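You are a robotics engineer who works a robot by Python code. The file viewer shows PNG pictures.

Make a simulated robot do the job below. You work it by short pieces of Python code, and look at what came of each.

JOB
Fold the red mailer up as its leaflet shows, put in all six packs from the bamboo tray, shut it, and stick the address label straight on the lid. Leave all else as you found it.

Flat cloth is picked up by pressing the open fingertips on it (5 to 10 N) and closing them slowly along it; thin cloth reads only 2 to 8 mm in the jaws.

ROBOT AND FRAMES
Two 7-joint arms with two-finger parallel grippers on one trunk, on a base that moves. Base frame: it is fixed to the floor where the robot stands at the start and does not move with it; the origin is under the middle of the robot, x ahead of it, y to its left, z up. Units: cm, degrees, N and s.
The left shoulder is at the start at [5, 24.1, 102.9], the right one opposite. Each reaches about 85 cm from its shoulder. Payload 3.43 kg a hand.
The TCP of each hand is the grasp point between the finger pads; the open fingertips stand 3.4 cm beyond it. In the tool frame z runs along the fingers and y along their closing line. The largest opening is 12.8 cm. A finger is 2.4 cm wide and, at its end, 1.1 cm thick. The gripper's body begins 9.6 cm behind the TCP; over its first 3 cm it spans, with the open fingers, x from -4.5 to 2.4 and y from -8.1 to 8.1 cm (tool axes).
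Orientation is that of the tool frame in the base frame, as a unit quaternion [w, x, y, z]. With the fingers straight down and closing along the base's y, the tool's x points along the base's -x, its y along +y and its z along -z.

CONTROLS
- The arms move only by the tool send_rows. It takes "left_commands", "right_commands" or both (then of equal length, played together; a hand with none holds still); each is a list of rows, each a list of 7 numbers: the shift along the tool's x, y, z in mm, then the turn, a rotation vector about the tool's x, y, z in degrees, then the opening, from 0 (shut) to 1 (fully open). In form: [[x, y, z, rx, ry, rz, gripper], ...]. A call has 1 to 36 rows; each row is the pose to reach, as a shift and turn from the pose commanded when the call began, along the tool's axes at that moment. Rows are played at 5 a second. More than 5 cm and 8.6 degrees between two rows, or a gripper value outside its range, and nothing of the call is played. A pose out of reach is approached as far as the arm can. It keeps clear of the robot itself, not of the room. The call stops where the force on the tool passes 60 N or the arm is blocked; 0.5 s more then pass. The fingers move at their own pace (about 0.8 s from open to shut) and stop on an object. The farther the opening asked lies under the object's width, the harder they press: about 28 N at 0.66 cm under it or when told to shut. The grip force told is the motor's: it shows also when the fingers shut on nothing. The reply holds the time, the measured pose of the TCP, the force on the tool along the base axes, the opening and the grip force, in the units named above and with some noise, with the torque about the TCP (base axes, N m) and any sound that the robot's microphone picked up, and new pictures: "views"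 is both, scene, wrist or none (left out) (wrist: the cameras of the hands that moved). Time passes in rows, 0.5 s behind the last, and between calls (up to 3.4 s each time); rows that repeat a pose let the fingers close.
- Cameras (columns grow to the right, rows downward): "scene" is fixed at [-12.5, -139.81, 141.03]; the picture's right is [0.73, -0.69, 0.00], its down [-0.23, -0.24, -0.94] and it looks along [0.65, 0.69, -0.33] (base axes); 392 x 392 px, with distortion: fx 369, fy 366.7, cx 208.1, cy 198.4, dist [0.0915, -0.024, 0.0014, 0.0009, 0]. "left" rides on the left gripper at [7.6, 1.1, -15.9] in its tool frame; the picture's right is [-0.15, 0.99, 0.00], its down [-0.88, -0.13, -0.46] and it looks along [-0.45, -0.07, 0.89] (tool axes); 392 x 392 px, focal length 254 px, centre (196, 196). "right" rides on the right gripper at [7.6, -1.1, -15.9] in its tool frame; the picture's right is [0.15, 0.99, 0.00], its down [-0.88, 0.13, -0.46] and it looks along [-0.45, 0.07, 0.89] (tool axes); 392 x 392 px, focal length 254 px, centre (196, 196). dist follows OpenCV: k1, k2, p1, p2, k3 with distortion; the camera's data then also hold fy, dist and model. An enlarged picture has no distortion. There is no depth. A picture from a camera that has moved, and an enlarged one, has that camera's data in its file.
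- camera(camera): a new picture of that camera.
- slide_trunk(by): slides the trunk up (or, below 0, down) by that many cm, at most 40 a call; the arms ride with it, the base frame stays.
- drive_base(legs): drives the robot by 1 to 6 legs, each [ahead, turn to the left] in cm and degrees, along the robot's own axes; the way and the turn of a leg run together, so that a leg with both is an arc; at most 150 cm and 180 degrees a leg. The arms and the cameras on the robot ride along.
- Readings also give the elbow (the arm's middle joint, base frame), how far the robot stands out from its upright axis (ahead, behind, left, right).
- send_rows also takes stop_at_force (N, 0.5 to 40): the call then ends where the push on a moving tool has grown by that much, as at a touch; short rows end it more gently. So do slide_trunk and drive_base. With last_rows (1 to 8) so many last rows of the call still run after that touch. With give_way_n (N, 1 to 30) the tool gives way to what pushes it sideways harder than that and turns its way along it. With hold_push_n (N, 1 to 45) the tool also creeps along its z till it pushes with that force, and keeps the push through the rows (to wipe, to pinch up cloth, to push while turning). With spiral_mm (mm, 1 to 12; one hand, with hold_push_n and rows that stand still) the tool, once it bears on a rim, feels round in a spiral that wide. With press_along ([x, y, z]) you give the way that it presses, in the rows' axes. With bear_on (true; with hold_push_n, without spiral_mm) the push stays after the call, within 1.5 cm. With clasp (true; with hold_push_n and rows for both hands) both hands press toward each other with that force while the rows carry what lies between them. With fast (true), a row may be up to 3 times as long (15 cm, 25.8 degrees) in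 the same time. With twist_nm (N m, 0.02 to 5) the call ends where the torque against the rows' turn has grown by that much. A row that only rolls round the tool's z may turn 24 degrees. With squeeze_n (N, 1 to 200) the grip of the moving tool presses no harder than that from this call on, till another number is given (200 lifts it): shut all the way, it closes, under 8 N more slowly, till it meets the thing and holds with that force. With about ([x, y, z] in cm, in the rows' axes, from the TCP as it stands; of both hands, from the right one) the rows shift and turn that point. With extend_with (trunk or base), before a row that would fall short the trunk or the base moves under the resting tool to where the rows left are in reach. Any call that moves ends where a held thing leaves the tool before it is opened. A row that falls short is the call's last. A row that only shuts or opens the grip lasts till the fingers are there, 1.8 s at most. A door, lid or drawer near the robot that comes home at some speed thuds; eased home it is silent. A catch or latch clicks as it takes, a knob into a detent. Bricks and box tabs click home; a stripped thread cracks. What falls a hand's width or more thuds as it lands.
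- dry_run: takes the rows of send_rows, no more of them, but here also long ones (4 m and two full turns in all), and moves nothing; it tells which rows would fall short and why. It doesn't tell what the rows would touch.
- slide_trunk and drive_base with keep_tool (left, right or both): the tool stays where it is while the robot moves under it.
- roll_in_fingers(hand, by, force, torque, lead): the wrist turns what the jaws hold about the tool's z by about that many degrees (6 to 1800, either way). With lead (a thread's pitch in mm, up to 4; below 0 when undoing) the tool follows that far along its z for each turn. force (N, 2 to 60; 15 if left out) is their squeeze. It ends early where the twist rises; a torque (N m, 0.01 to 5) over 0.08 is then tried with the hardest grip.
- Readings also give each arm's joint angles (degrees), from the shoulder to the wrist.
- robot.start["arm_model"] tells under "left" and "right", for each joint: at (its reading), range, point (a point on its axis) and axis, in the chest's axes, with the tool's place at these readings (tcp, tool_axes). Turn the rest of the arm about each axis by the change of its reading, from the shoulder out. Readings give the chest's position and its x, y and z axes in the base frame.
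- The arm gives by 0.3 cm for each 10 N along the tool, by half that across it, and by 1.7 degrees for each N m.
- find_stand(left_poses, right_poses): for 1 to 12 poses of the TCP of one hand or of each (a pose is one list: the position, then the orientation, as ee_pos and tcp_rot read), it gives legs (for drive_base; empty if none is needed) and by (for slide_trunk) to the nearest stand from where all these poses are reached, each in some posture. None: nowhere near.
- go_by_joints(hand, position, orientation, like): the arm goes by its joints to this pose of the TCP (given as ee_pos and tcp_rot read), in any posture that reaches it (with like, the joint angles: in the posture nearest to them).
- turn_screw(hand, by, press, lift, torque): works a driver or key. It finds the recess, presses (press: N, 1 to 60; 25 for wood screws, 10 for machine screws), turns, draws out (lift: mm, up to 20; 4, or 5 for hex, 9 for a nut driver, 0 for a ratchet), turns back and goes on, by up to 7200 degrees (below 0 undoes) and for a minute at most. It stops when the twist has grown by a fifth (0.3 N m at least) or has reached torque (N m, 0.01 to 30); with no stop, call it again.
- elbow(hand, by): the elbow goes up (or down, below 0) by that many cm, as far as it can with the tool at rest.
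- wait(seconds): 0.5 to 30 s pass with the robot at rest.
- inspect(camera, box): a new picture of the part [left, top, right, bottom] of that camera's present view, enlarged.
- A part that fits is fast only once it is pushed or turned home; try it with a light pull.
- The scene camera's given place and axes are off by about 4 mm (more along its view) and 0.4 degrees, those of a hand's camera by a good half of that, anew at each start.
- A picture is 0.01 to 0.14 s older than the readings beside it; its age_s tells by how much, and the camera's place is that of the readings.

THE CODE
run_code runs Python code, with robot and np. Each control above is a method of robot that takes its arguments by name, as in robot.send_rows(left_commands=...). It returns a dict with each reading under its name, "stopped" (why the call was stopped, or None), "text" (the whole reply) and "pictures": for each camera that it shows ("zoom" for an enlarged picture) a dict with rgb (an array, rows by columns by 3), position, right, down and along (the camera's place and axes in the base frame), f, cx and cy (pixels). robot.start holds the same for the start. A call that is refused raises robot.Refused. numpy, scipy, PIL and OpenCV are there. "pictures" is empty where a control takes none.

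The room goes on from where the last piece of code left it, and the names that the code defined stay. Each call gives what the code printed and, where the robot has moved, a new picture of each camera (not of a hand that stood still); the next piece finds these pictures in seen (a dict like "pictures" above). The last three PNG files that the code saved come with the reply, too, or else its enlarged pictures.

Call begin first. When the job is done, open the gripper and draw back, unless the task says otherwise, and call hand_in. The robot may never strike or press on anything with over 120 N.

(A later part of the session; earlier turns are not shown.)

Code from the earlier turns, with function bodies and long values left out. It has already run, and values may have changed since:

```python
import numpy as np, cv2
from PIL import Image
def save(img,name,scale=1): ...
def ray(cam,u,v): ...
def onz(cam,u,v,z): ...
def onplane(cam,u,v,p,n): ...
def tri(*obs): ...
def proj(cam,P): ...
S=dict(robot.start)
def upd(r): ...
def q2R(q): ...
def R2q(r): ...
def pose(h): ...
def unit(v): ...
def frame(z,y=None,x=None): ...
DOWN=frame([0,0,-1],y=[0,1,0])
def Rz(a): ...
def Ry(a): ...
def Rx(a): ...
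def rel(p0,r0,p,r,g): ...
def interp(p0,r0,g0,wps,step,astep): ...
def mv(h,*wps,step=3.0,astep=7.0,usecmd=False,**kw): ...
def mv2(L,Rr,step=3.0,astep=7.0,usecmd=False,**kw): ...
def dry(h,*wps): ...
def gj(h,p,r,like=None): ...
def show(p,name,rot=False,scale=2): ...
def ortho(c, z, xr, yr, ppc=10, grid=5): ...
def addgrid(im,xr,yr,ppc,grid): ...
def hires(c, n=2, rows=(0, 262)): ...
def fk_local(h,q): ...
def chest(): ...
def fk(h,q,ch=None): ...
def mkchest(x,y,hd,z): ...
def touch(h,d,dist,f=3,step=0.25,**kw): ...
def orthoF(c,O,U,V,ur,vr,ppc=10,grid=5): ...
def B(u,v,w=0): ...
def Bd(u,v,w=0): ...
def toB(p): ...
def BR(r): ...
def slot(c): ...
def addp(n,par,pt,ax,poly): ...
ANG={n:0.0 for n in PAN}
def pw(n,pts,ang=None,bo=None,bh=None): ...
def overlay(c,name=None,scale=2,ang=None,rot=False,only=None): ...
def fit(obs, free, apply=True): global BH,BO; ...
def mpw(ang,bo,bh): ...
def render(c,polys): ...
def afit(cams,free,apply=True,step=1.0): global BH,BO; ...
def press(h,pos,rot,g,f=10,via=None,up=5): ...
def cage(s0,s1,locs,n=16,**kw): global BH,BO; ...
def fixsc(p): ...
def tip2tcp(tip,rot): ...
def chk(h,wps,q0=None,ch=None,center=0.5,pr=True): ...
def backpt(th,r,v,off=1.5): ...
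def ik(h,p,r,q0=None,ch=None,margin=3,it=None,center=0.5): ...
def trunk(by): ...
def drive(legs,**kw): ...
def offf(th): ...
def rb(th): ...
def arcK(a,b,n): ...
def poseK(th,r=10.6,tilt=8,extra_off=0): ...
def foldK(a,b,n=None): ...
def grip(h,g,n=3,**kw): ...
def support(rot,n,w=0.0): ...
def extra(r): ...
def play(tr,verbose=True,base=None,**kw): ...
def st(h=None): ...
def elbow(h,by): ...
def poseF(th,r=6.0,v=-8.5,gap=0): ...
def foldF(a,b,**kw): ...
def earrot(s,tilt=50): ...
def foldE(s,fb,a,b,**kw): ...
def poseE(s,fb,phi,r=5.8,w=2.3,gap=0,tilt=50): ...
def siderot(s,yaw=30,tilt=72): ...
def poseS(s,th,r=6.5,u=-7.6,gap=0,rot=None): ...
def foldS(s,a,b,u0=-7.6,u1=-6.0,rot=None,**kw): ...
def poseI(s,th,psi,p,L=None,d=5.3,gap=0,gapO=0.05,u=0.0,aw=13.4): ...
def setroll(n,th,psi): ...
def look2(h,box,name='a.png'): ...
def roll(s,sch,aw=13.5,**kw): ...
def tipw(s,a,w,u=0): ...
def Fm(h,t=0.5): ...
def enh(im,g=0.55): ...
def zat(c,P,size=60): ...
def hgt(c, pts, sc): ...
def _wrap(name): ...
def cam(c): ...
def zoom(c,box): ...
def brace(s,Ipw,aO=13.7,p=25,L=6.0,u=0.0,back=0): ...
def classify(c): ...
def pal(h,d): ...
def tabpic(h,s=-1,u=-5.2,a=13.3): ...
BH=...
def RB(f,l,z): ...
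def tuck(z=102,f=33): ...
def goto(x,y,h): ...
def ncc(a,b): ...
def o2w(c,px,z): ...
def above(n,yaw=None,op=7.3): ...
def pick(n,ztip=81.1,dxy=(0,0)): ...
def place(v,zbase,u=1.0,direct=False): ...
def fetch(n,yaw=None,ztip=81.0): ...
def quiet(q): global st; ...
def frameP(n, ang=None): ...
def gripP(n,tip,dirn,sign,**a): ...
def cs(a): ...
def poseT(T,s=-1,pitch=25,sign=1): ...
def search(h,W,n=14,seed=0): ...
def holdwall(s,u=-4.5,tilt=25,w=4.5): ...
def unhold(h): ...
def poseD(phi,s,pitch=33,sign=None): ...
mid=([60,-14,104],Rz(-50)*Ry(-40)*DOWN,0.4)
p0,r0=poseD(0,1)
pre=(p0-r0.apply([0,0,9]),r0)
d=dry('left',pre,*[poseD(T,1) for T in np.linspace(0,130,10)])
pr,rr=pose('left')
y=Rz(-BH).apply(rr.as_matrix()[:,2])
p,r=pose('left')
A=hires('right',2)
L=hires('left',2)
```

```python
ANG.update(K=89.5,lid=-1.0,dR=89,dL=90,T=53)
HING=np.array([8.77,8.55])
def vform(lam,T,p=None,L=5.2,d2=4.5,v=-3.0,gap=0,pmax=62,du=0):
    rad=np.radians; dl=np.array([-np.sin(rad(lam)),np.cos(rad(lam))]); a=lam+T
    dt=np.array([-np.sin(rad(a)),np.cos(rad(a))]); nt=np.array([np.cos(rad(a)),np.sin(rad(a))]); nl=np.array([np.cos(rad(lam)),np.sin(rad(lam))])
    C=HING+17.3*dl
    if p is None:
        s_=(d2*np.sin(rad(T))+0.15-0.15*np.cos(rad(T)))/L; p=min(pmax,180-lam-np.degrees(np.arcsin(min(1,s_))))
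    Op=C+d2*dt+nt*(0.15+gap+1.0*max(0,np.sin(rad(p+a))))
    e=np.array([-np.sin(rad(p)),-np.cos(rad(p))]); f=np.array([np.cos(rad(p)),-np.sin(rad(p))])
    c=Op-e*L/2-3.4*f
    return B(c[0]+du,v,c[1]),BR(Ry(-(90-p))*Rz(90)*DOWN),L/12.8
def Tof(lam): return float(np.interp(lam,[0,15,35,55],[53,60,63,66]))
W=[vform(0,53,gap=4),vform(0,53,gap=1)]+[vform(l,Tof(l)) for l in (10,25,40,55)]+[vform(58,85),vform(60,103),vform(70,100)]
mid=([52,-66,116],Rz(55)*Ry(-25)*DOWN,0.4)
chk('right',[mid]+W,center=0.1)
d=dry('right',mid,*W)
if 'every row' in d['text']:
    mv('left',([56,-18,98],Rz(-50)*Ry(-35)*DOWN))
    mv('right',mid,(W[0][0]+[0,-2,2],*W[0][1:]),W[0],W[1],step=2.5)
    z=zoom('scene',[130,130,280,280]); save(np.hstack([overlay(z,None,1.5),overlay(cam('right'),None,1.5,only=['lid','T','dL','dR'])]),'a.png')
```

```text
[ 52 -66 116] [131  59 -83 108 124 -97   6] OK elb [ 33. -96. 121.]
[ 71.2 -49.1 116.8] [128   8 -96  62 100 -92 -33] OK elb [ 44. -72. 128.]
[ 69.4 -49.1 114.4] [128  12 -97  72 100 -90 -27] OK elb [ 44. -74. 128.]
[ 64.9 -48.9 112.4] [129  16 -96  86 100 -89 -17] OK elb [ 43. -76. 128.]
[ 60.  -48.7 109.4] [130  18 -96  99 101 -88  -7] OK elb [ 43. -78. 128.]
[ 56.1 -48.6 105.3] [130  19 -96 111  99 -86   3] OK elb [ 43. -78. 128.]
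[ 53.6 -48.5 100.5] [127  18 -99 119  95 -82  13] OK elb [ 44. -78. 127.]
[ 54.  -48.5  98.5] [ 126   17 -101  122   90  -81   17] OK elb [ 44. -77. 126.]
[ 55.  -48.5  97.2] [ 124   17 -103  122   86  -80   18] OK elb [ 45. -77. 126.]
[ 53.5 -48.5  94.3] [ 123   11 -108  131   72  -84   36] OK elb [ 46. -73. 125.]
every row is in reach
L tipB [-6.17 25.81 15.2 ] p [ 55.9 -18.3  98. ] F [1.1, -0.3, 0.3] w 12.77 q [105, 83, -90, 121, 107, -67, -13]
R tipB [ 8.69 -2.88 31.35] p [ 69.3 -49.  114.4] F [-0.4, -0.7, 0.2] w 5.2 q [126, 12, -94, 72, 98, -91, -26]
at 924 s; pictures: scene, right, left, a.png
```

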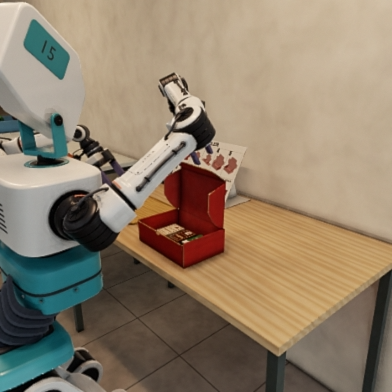

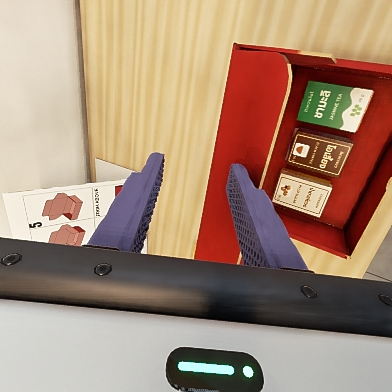

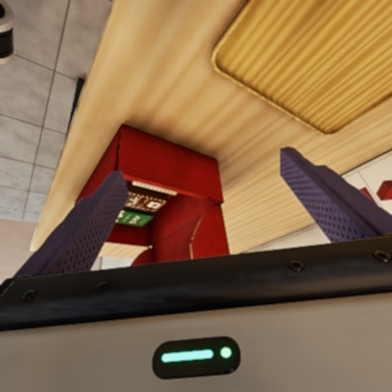

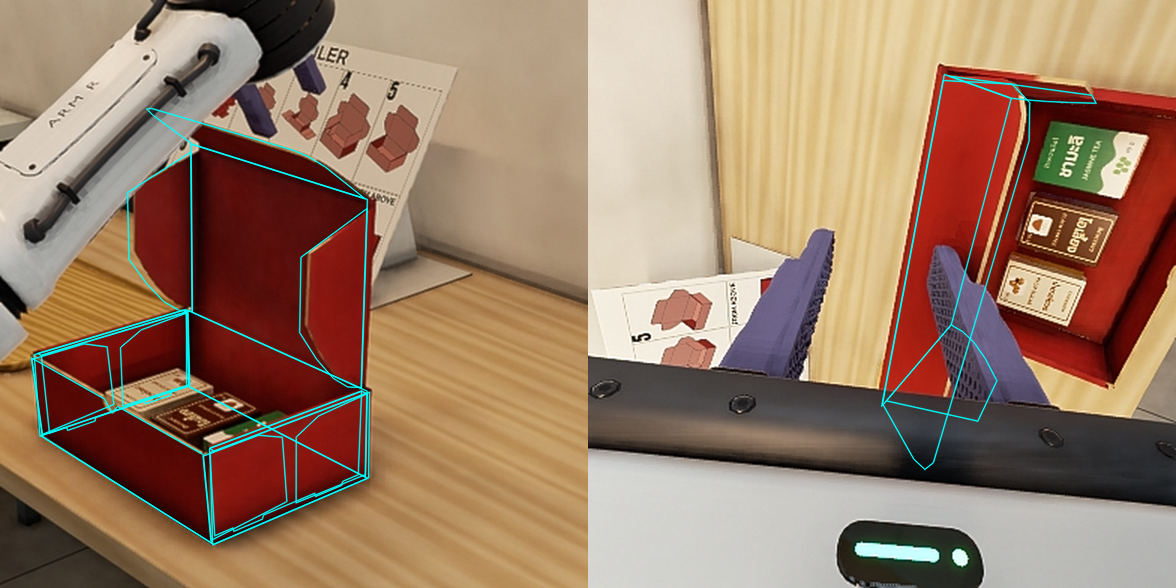

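```python
def setlid(lam,T): ANG['lid']=lam+0.5; ANG['T']=T
def look3():
    z=zoom('scene',[130,150,260,280]); save(np.hstack([overlay(z,None,1.5),enh(np.array(Image.fromarray(cam('left')['rgb']).resize((588,588))),0.8)]),'a.png')
r=mv('right',*[vform(l,Tof(l)) for l in np.linspace(0,30,13)],step=1.0,stop_at_force=7); print(Fm('right'))
setlid(30,Tof(30)); look3()
```

```text
R tipB [-2.09 -3.26 25.27] p [ 58.5 -48.9 108.3] F [0.3, 0.2, 0.5] w 5.18 q [128, 20, -93, 104, 98, -90, -3]
[0.4 0.1 1. ]
at 930 s; pictures: scene, right, a.png
```

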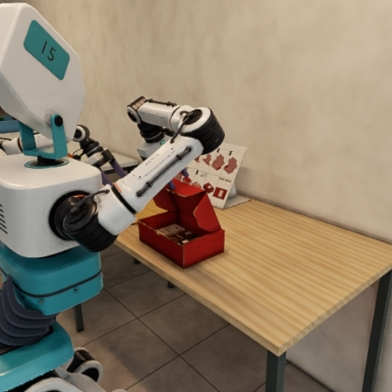

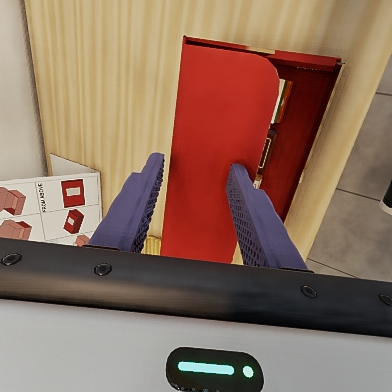

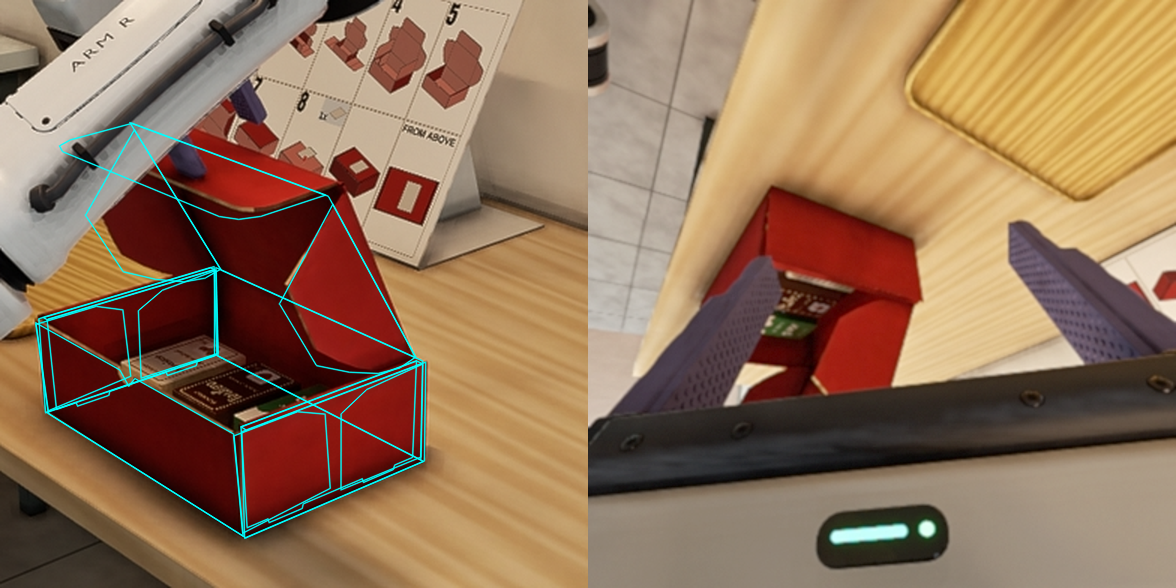

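```python
r=mv('right',*[vform(l,Tof(l)) for l in np.linspace(30,55,11)[1:]],step=1.0,stop_at_force=7); print(Fm('right'))
setlid(55,Tof(55))
z=zoom('scene',[130,170,240,280]); A=hires('right',2); L=hires('left',2)
afit([z,A,L],['x','y','h','lid','T'],step=0.4)
save(np.hstack([overlay(z,None,1.5),overlay(L,None,.75)]),'a.png'); overlay(A,'b.png',0.9)
```

```text
STOPPED stopped in row 11 (right hand): the force on the tool changed by as much as was asked; the commanded pose now 
R tipB [-6.73 -2.99 18.92] p [ 53.9 -48.5 101.9] F [-0.4, -0.9, 1.8] w 5.21 q [125, 19, -95, 117, 95, -86, 10]
[ 0.7 -1.1  1.7]
fit 31819 -> 13402.0 BO [ 62.38 -46.31  80.  ] BH -1.60 {'lid': np.float64(46.3), 'T': np.float64(70.0)}
at 935 s; pictures: scene, right, a.png, b.png
```

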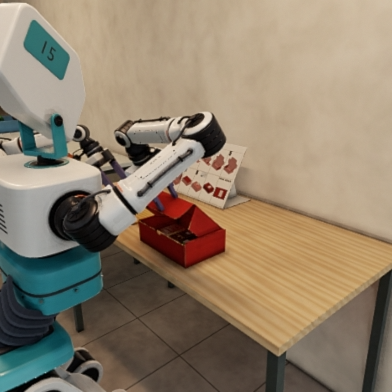

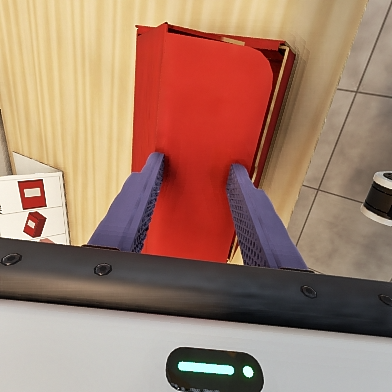

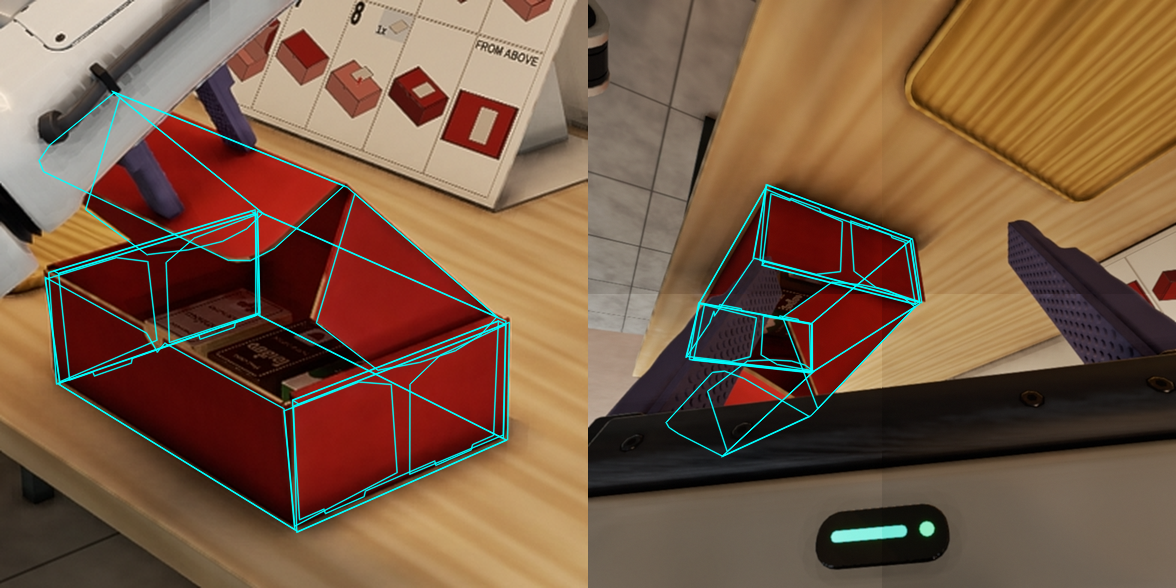

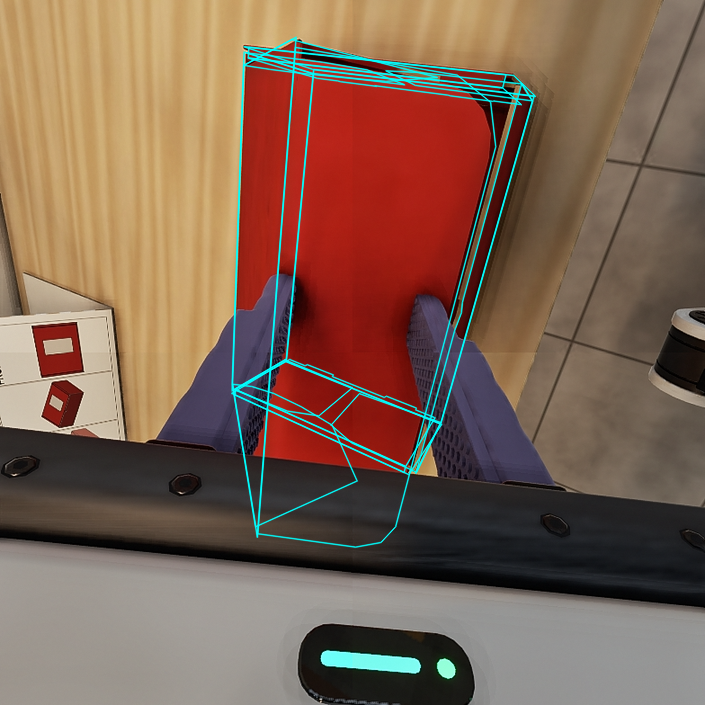

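```python
def curV():
    p,r=pose('right'); f=Rz(-BH).apply(r.as_matrix()[:,2]); pit=np.degrees(np.arctan2(-f[2],f[0])); t=toB(p+r.apply([0,0,3.4]))
    e=np.array([-np.sin(np.radians(pit)),-np.cos(np.radians(pit))]); L=S['right_width']; c=np.array([t[0],t[2]])
    return c+e*L/2,c-e*L/2,pit,L
def fromO(Op,p,L,v=-3.0):
    e=np.array([-np.sin(np.radians(p)),-np.cos(np.radians(p))]); f=np.array([np.cos(np.radians(p)),-np.sin(np.radians(p))]); c=np.array(Op)-e*L/2-3.4*f
    return B(c[0],v,c[1]),BR(Ry(-(90-p))*Rz(90)*DOWN),L/12.8
Op,Ip,pit,L0=curV(); C=toB(pw('lid',[(34.4,0)])[0])[[0,2]]; print(Op,Ip,pit,L0,'C',C,np.linalg.norm(Op-C),np.linalg.norm(Ip-C))
v0=toB(pose('right')[0])[1]
W=[(*fromO(Op,p,L,v0),2) for p,L in((62,5.6),(63,6.0),(65,6.4),(68,6.8),(72,7.2),(77,7.2),(81,7.2))]
r=mv('right',*W,step=1,astep=4); print(Fm('right'))
z=zoom('scene',[130,170,240,280]); A=hires('right',2); L=hires('left',2)
afit([z,A,L],['lid','T'],step=0.4); print(curV(),toB(pw('lid',[(34.4,0)])[0])[[0,2]])
save(np.hstack([overlay(z,None,1.5),overlay(A,None,.75,only=['lid','T'])]),'a.png')
```

```text
[-9.09 17.72] [-4.49 20.16] 62.07793823432622 5.21 C [-3.62 20.65] 6.20669351292449 0.9969958522209135
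R tipB [-5.35 -2.44 18.28] p [ 56.4 -48.6 101.6] F [-0.7, -0.2, 2.4] w 7.27 q [118, 19, -93, 98, 108, -91, -8]
[-0.1 -0.7  0.9]
fit 12733 -> 9107.0 BO [ 62.38 -46.31  80.  ] BH -1.60 {'lid': np.float64(46.3), 'T': np.float64(75.9)}
(array([-8.93, 17.7 ]), array([-1.76, 18.84]), np.float64(81.00047118394403), 7.26) [-3.62 20.64]
at 939 s; pictures: scene, right, a.png
```

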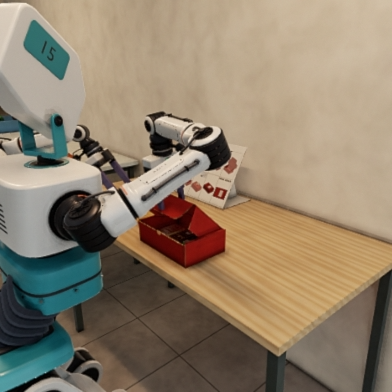

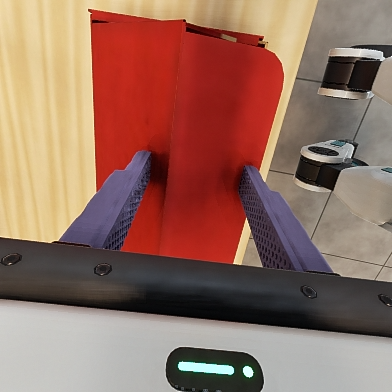

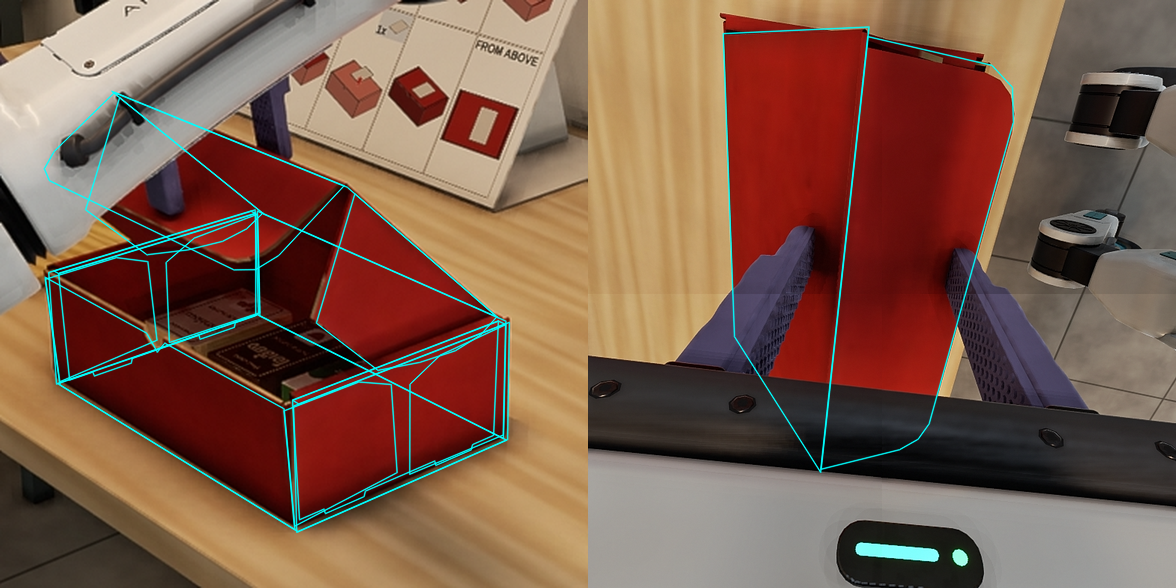

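```python
def v2(lam,T,d1,d2,du=0,gO=0.0,v=None):
    rad=np.radians; dl=np.array([-np.sin(rad(lam)),np.cos(rad(lam))]); a=lam+T
    dt=np.array([-np.sin(rad(a)),np.cos(rad(a))]); nt=np.array([np.cos(rad(a)),np.sin(rad(a))]); nl=np.array([np.cos(rad(lam)),np.sin(rad(lam))])
    C=HING+17.3*dl+[du,0]; Ip=C-d1*dl+0.12*nl; Op=C+d2*dt+nt*(0.12+gO)
    e=Op-Ip; L=np.linalg.norm(e); p=np.degrees(np.arctan2(-e[0],-e[1]))
    return fromO(Op,p,L,v0 if v is None else v)
W=[(*v2(l,70,2.6,d),2) for l,d in((49,5.8),(52,5.5),(55,5.1),(58,4.7))]
print([round(w[2]*12.8,2) for w in W])
r=mv('right',*W,step=0.8,astep=4,stop_at_force=9); print(Fm('right'),curV())
setlid(58,70)
rot=BR(DOWN)
WL=[(tip2tcp(B(8,22,16),Rz(-20)*DOWN),Rz(-20)*DOWN,1.0),(tip2tcp(B(12.5,12,12),rot),rot),(tip2tcp(B(12.5,2.5,11),rot),rot),(tip2tcp(B(12,2.5,1.5),rot),rot),(tip2tcp(B(10.2,2.5,1.5),rot),rot)]
dry('left',*WL)
```

```text
[np.float64(7.25), np.float64(6.97), np.float64(6.6), np.float64(6.23)]
R tipB [-6.73 -2.41 15.57] p [ 54.8 -48.5  98.9] F [-1.2, 0.1, 1.2] w 7.15 q [118, 20, -96, 108, 103, -86, 0]
[ 0.1 -0.1  1.5] (array([-9.92, 14.74]), array([-3.59, 16.3 ]), np.float64(76.11346190513952), 6.52)
left hand would fall short: row 3 (row 3: the arm would meet the robot's body; short by 1.5 cm and 0.0 degrees; another posture of the arm reaches the last pose; with extend_with the robot looks for a place from which the rows are in reach)
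at 942 s; pictures: scene, right
```

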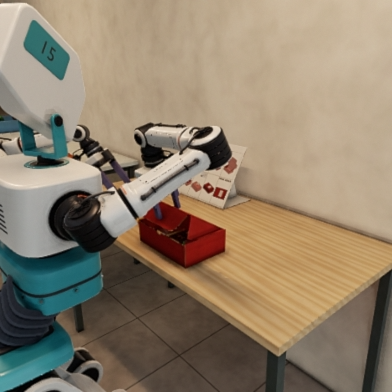

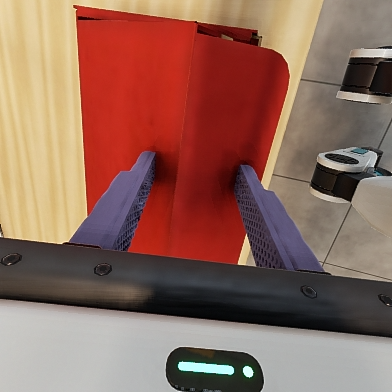

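```python
rot=BR(DOWN)
WL=[(tip2tcp(B(8,24,16),Rz(-20)*DOWN),Rz(-20)*DOWN,1.0),(tip2tcp(B(12.5,18,11),rot),rot),(tip2tcp(B(12.5,16,1.5),rot),rot),(tip2tcp(B(12,2.5,1.5),rot),rot),(tip2tcp(B(10.2,2.5,1.5),rot),rot)]
d=dry('left',*WL)
if 'every row' in d['text']:
    r=mv('left',*WL[:4],step=2.5)
    print(curV())
    z=zoom('scene',[130,170,240,280]); A=hires('right',2); L=hires('left',2)
    save(np.hstack([overlay(z,None,1.5),overlay(L,None,.75,only=['lid','K'])]),'a.png')
```

```text
every row is in reach
L tipB [11.99  2.38  1.42] p [ 74.4 -44.3  84.8] F [-0.3, -0.3, 0.6] w 12.77 q [90, -13, -96, 21, 95, -88, 30]
(array([-9.75, 14.8 ]), array([-3.7 , 16.29]), np.float64(76.18331625432843), 6.23)
at 946 s; pictures: scene, left, a.png
```

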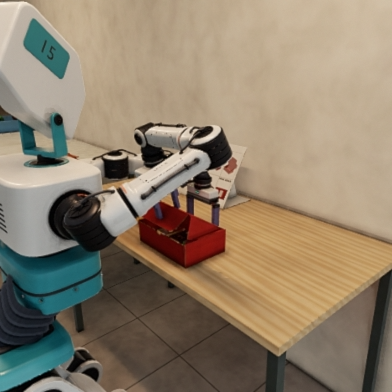

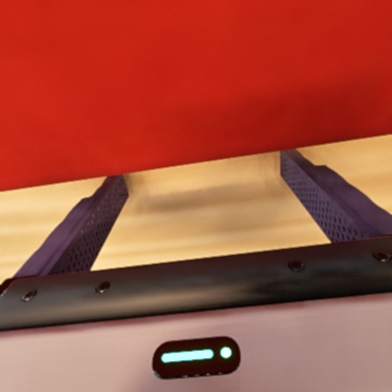

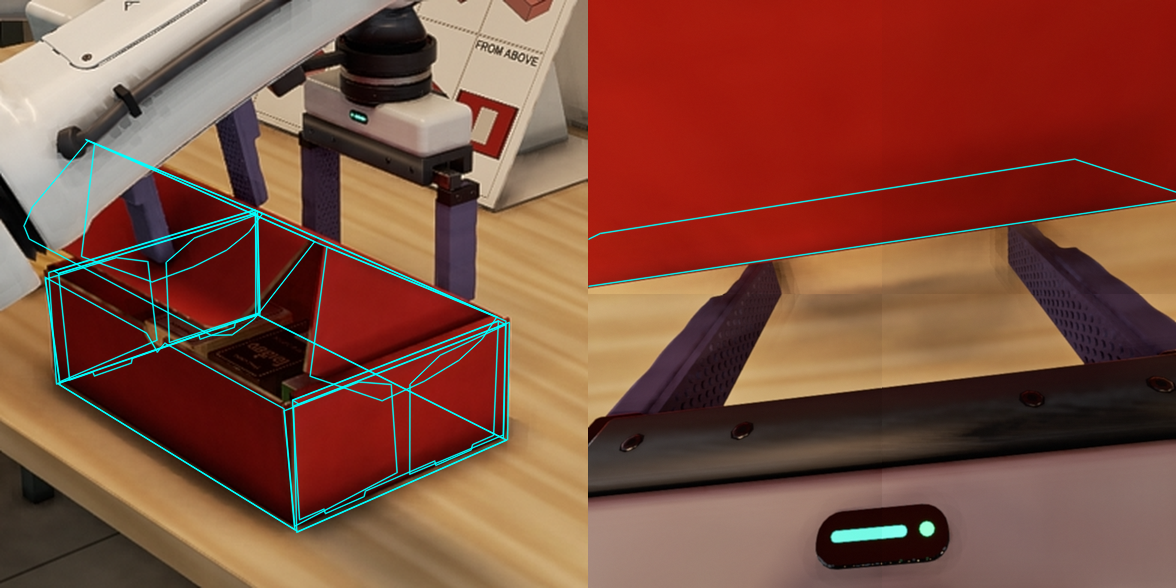

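```python
mv('left',(tip2tcp(B(10.15,2.5,1.5),BR(DOWN)),BR(DOWN)),step=0.4); mv('left',(tip2tcp(B(10.15,2.5,1.5),BR(DOWN)),BR(DOWN),None,2))
seq=[(58.5,78,2.7,4.7),(59,86,2.8,4.6),(59.5,94,2.9,4.5),(60,102,3.0,4.4)]
W=[(*v2(*s_),3) for s_ in seq]; print([round(w[2]*12.8,2) for w in W])
r=mv('right',*W,step=0.8,astep=4,stop_at_force=14,squeeze_n=200); print(Fm('right',1.0),S['left_force'],curV())
setlid(60,102)
z=zoom('scene',[150,200,230,280]); A=hires('right',2)
save(np.hstack([overlay(z,None,1.5,only=['lid','T','F']),overlay(A,None,.75,only=['lid','T','F'])]),'a.png'); show(enh(z['rgb'],0.7),'b.png')
```

```text
L tipB [10.22  2.6   1.61] p [ 72.6 -44.   85. ] F [0.9, 0.7, 0.4] w 12.77 q [91, -3, -95, 41, 95, -87, 41]
L tipB [10.1   2.4   1.44] p [ 72.6 -44.2  84.8] F [0.4, -0.2, 0.4] w 12.76 q [91, -5, -95, 39, 95, -88, 40]
[np.float64(6.03), np.float64(5.71), np.float64(5.35), np.float64(4.96)]
R tipB [-5.78 -2.17 14.51] p [ 54.7 -48.3  97.4] F [-3.8, -1.2, 2.3] w 5.02 q [121, 17, -101, 123, 83, -83, 19]
[-3.8 -1.   1.8] [2.0, -0.9, 0.8] (array([-7.87, 13.13]), array([-3.69, 15.87]), np.float64(56.71516052812382), 4.99)
at 952 s; pictures: scene, right, left, a.png, b.png
```

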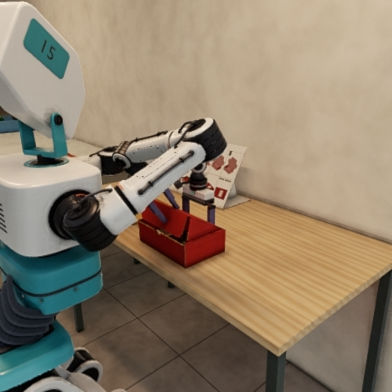

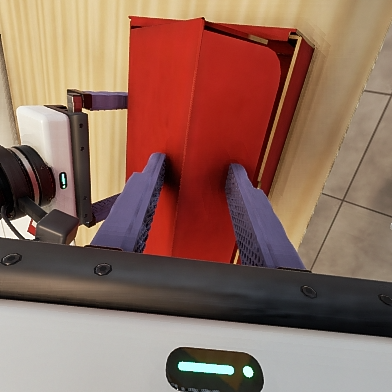

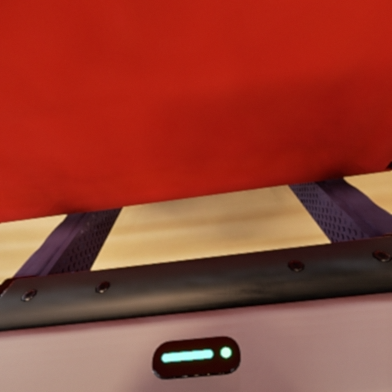

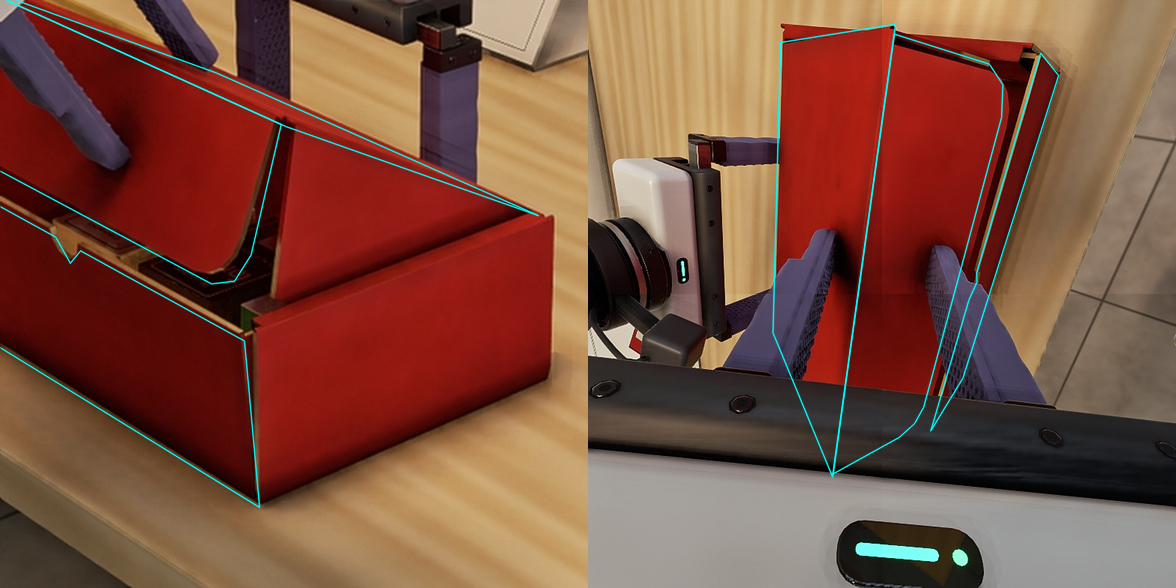

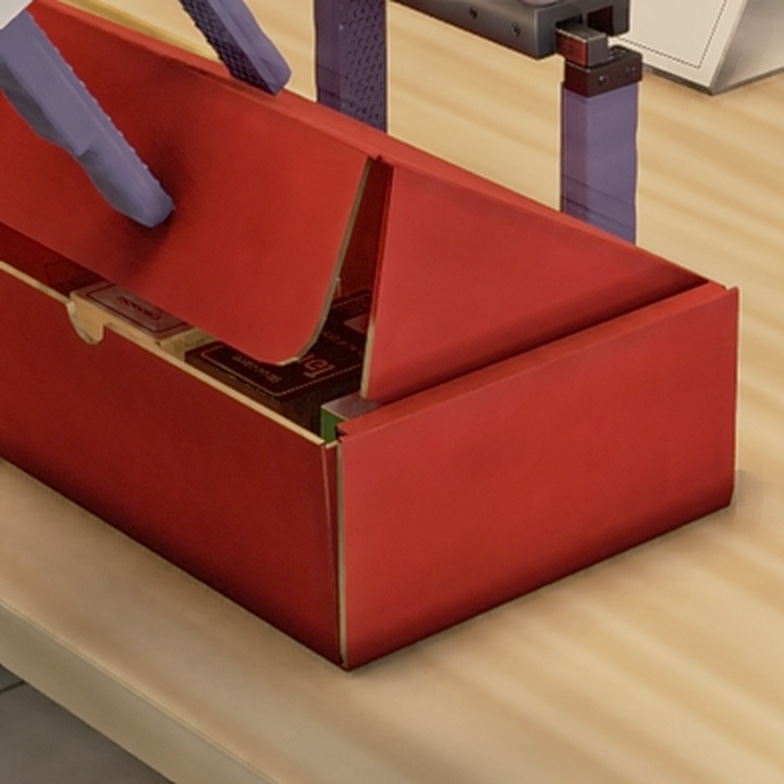

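```python
seq=[(61,105,3.05,4.45),(62.5,107,3.1,4.5)]
W=[(*v2(*s_)[:2],None,2) for s_ in seq]; print([round(v2(*s_)[2]*12.8,2) for s_ in seq])
r=mv('right',*W,step=0.5,astep=3,stop_at_force=8); print(Fm('right'),S['left_force'],curV())
setlid(62.5,102)
z=zoom('scene',[150,200,230,280]); a=zoom('right',[220,20,330,130])
save(np.hstack([overlay(z,None,1.5,only=['T','F']),overlay(a,None,1.5,only=['T','F'])]),'a.png')
```

```text
[np.float64(4.88), np.float64(4.85)]
R tipB [-5.6  -2.43 13.86] p [ 54.5 -48.5  96.5] F [-4.3, 1.2, 1.8] w 4.99 q [123, 14, -104, 128, 75, -83, 28]
[-4.6  1.5  1.7] [2.5, -0.3, -0.5] (array([-7.49, 12.27]), array([-3.7 , 15.45]), np.float64(50.058924903814216), 4.95)
at 954 s; pictures: scene, right, a.png
```

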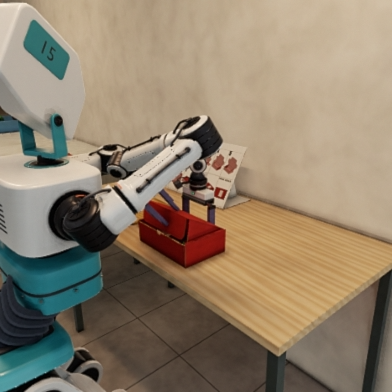

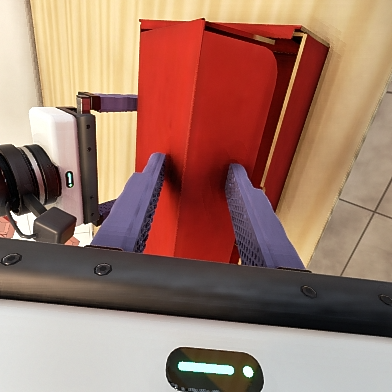

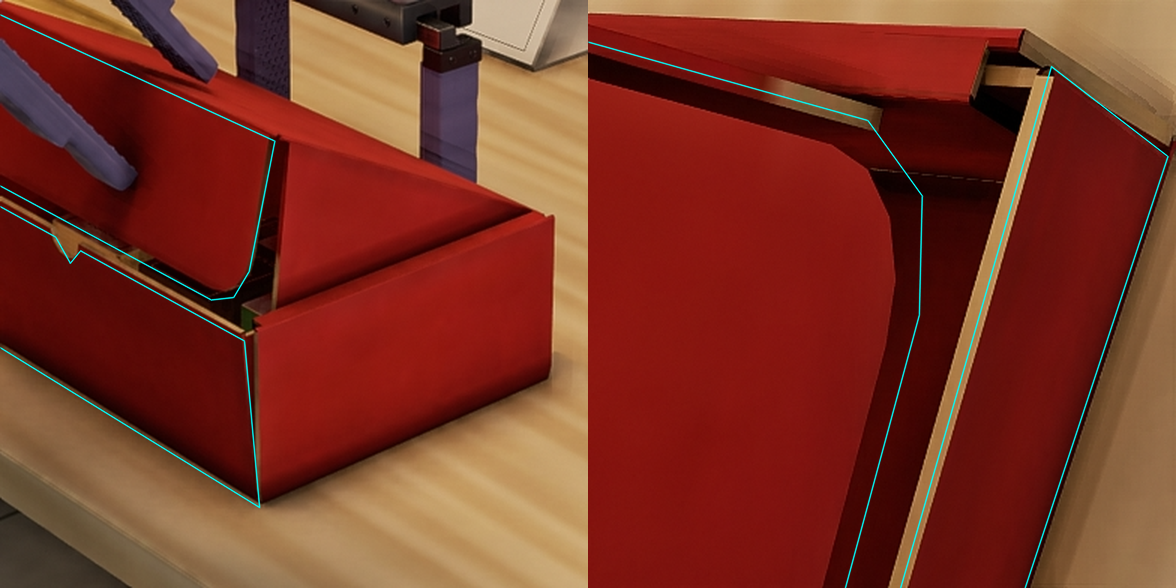

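```python
seq=[(64.5,106.5,3.1,4.5),(66.5,106,3.1,4.5),(68.5,104,3.1,4.5),(70,102,3.1,4.5)]
W=[(*v2(*s_)[:2],None,1) for s_ in seq]
r=mv('right',*W,step=0.4,astep=3,stop_at_force=7); print(Fm('right'),S['left_force'],curV())
setlid(70,100)
z=zoom('scene',[150,200,230,280]); a=zoom('right',[220,20,330,130])
save(np.hstack([overlay(z,None,1.5,only=['T','F']),overlay(a,None,1.5,only=['T','F'])]),'a.png')
```

```text
R tipB [-6.18 -2.36 11.68] p [ 53.8 -48.4  94.2] F [-3.0, 2.0, 1.8] w 5.01 q [121, 11, -107, 131, 69, -85, 36]
[-3.1  1.7  2.1] [2.5, -0.3, -0.7] (array([-8.  ,  9.95]), array([-4.36, 13.39]), np.float64(46.66927718110083), 5.01)
at 957 s; pictures: scene, right, a.png
```

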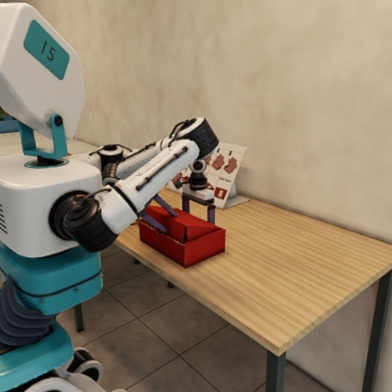

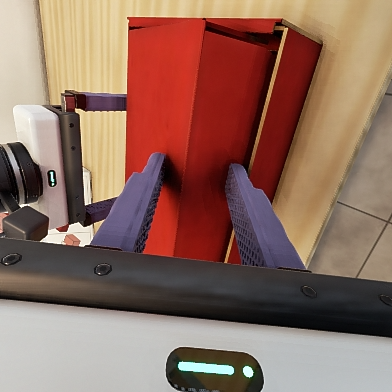

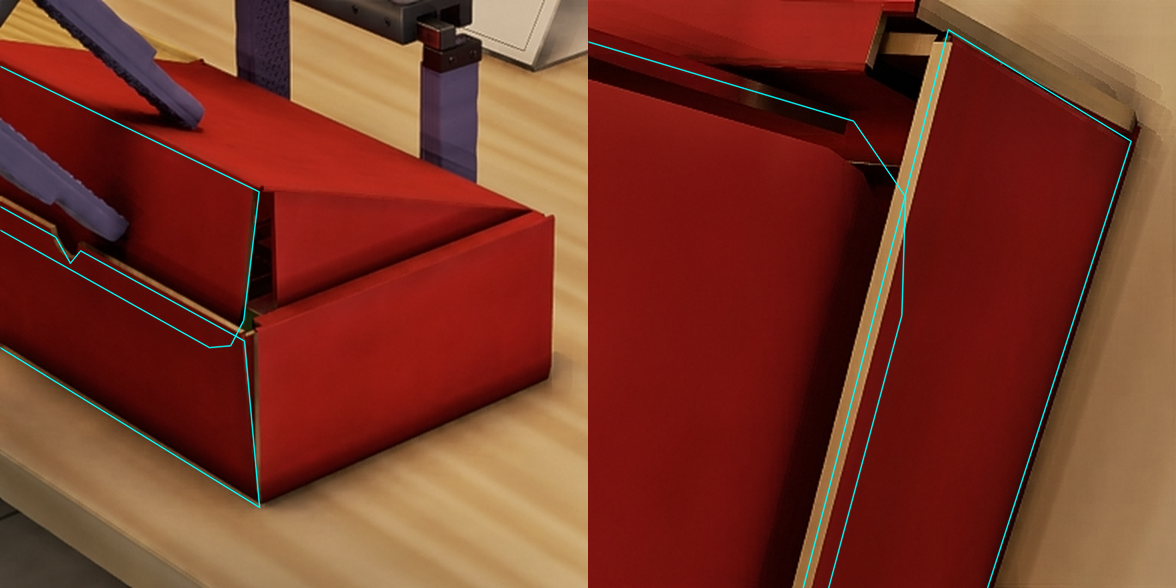

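```python
def fromI(Ip,p,L,v=None):
    e=np.array([-np.sin(np.radians(p)),-np.cos(np.radians(p))]); return fromO(np.array(Ip)+e*L,p,L,v0 if v is None else v)
Op,Ip,pit,L0=curV()
W=[(*fromI(Ip,p,L),2) for p,L in((52,5.0),(57,5.5),(62,6.0),(66,6.6),(70,7.3))]
r=mv('right',*W,step=0.6,astep=4); print(Fm('right'),curV())
z1=zoom('scene',[130,180,240,290])
def Ilid(lam,d1=3.1):
    a=np.radians(lam); return HING+(17.3-d1)*np.array([-np.sin(a),np.cos(a)])+0.12*np.array([np.cos(a),np.sin(a)])
r=mv('right',*[fromI(Ilid(l),70,7.3) for l in np.linspace(71,89,13)],step=0.4,stop_at_force=10); print(Fm('right'),curV())
setlid(89,92); z=zoom('scene',[130,180,240,290]); save(np.hstack([z1['rgb'],z['rgb']]),'a.png',1.5)
```

```text
R tipB [-7.73 -2.47 12.04] p [ 53.4 -48.5  95.2] F [-0.3, 0.3, -0.4] w 7.29 q [118, 18, -100, 117, 94, -81, 11]
[0.6 0.2 0.8] (array([-11.17,  10.78]), array([-4.33, 13.3 ]), np.float64(69.71265654301176), 7.29)
R tipB [-8.94 -2.08  7.59] p [ 52.2 -48.1  90.8] F [-1.3, -0.6, 1.1] w 7.29 q [114, 17, -104, 121, 88, -78, 17]
[-0.4 -0.5  1.6] (array([-12.37,   6.35]), array([-5.51,  8.84]), np.float64(70.04842864648705), 7.29)
at 963 s; pictures: scene, right, a.png
```

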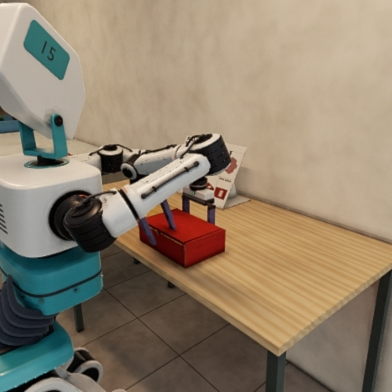

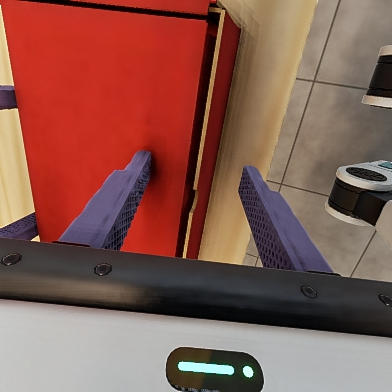

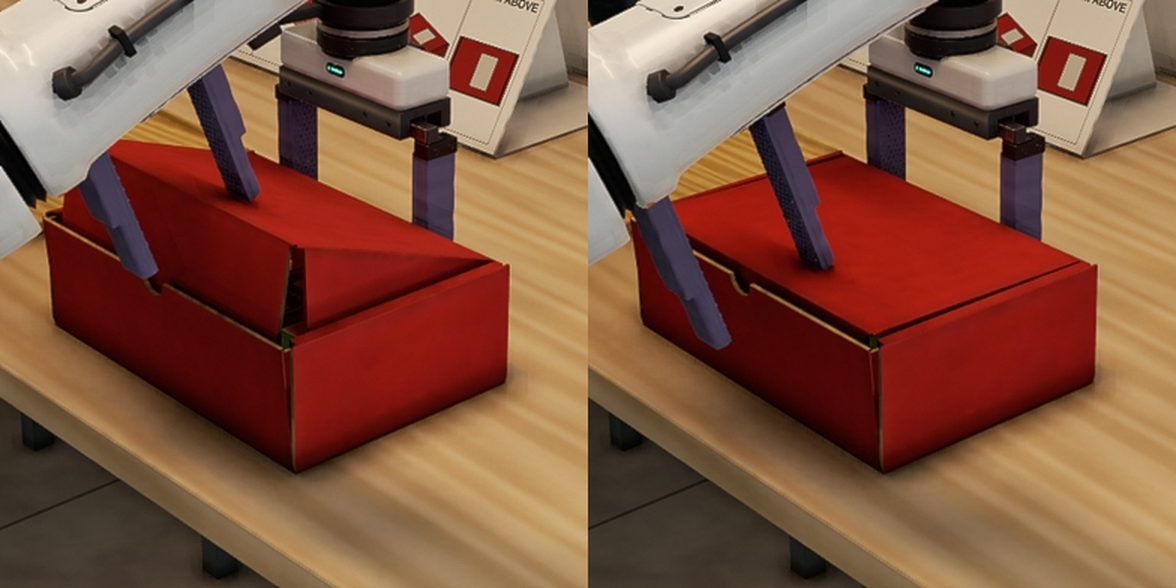

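```python
st('right'); st('left')
```

```text
R tipB [-8.94 -2.09  7.59] p [ 52.2 -48.1  90.8] F [-0.4, -0.5, 1.6] w 7.29 q [114, 17, -104, 121, 88, -78, 17]
L tipB [10.05  2.44  1.56] p [ 72.5 -44.2  85. ] F [0.4, 0.0, 0.6] w 12.77 q [94, -5, -102, 39, 102, -86, 40]
at 963 s; pictures: none, as the robot has not moved
```

```python
r=mv('right',(None,None,None,8),hold_push_n=7,press_along=pal('right',[0,0,-1]))
print(Fm('right'))
z=zat('scene',B(0,0,6),90); show(z,'a.png')
```

```text
R tipB [-8.86 -2.21  6.89] p [ 52.3 -48.2  90.1] F [-0.8, -1.4, 5.4] w 7.3 q [113, 17, -104, 121, 86, -78, 18]
[ 0.1 -0.7  6.9]
at 965 s; pictures: scene, right, a.png
```

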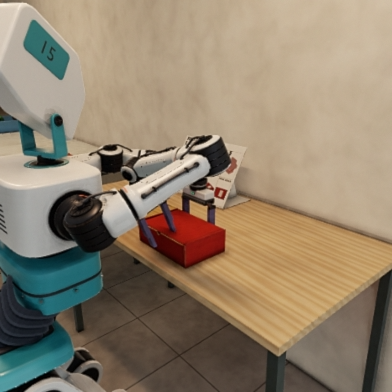

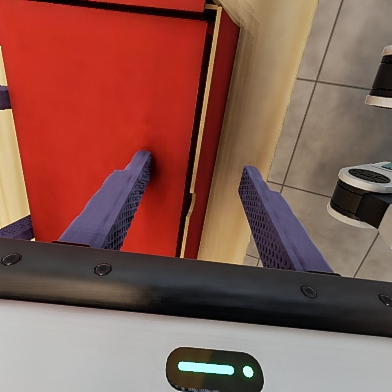

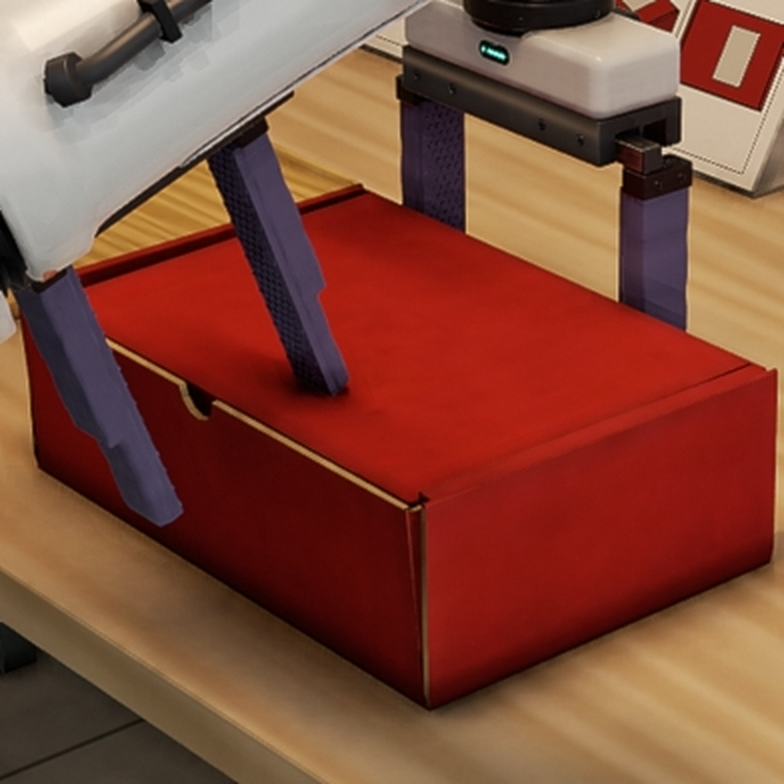

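```python
p,r=pose('right')
mv('right',(p+[0,0,3.0],r),step=0.5)
print(Fm('right',2))
z=zat('scene',B(0,0,6),90); show(z,'a.png')
```

```text
R tipB [-8.91 -2.25  9.5 ] p [ 52.3 -48.3  92.7] F [0.2, 0.1, -0.7] w 7.26 q [116, 18, -101, 120, 90, -80, 15]
[-0.5 -0.1 -0.6]
at 969 s; pictures: scene, right, a.png
```

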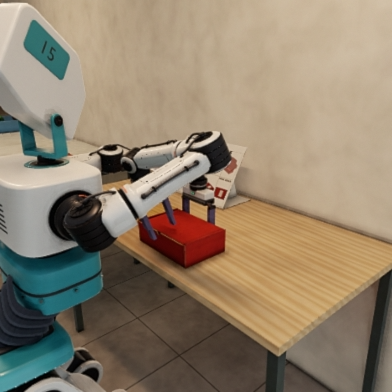

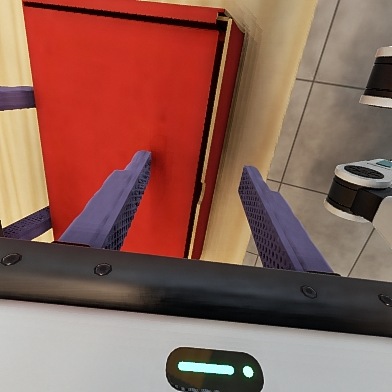

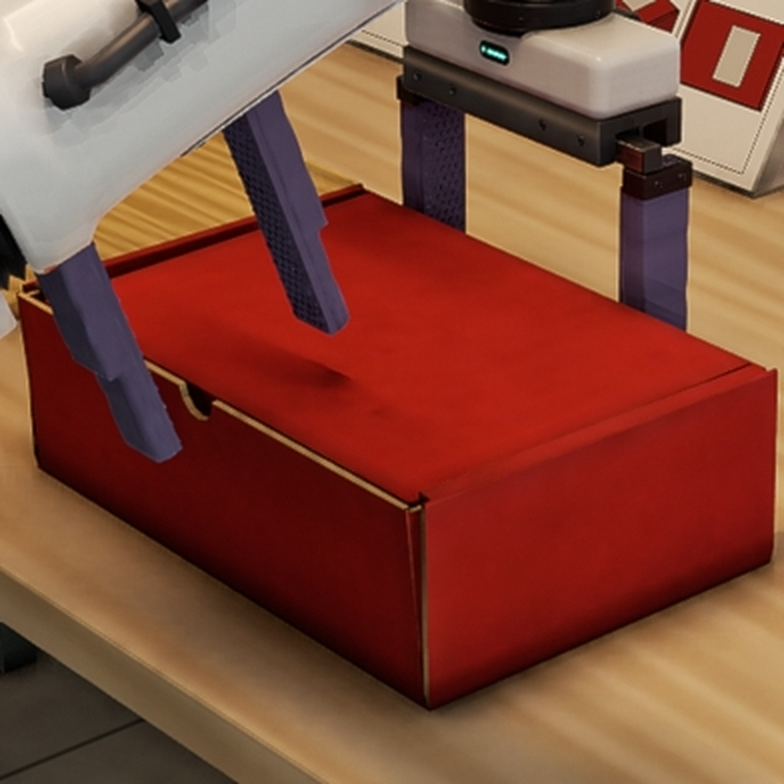

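```python
p,r=pose('right')
def tips(h):
    p,r=pose(h); w=S[h+'_gripper_width'] if h+'_gripper_width' in S else None
    return p,r
print([k for k in S.keys()])
w=7.26
for s in(1,-1):
    print(s,toB(p+r.apply([0,s*w/2,3.4])),toB(p+r.apply([0,s*(w/2+1.1),3.4])))
```

```text
['stopped', 'text', 'clock', 'left_ee_pos', 'left_tcp_rot', 'left_force', 'left_wrist_torque', 'left_width', 'left_finger_force', 'left_joint angles', 'left_elbow', 'right_ee_pos', 'right_tcp_rot', 'right_force', 'right_wrist_torque', 'right_width', 'right_finger_force', 'right_joint angles', 'right_elbow', 'trunk travel left (down, up)', 'robot x, y, heading', 'stands out', 'chest position', 'chest axes', 'pictures', 'arm_model', 'left hand out of reach, approached as far as the arm can', "left joints allow a turn about the tool's z of", "right joints allow a turn about the tool's z of", 'right hand out of reach, approached as far as the arm can', 'stopped in row 18 (left hand)', 'left_mean force', 'right_mean force', 'stopped in row 18 (right hand)', 'stopped in row 9 (right hand)', 'stopped in row 6 (right hand)', 'stopped in row 5 (right hand)', 'right_still pressing with', 'stopped in row 6 (left hand)', 'stopped in row 10 (left hand)', 'stopped in row 7 (left hand)', 'stopped in row 8 (right hand)', 'stopped in row 15 (left hand)', 'left_still pressing with', 'stopped in row 5 (left hand)', 'stopped in row 7 (right hand)', 'stopped in row 2 (right hand)', 'stopped in row 12 (left hand)', 'stopped in row 13 (left hand)', 'stopped in row 11 (right hand)', 'heard', 'stopped in row 8 (left hand)']
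1 [-12.33  -2.23   8.27] [-13.37  -2.22   7.89]
-1 [-5.51 -2.26 10.74] [-4.47 -2.27 11.11]
at 969 s; pictures: none, as the robot has not moved
```

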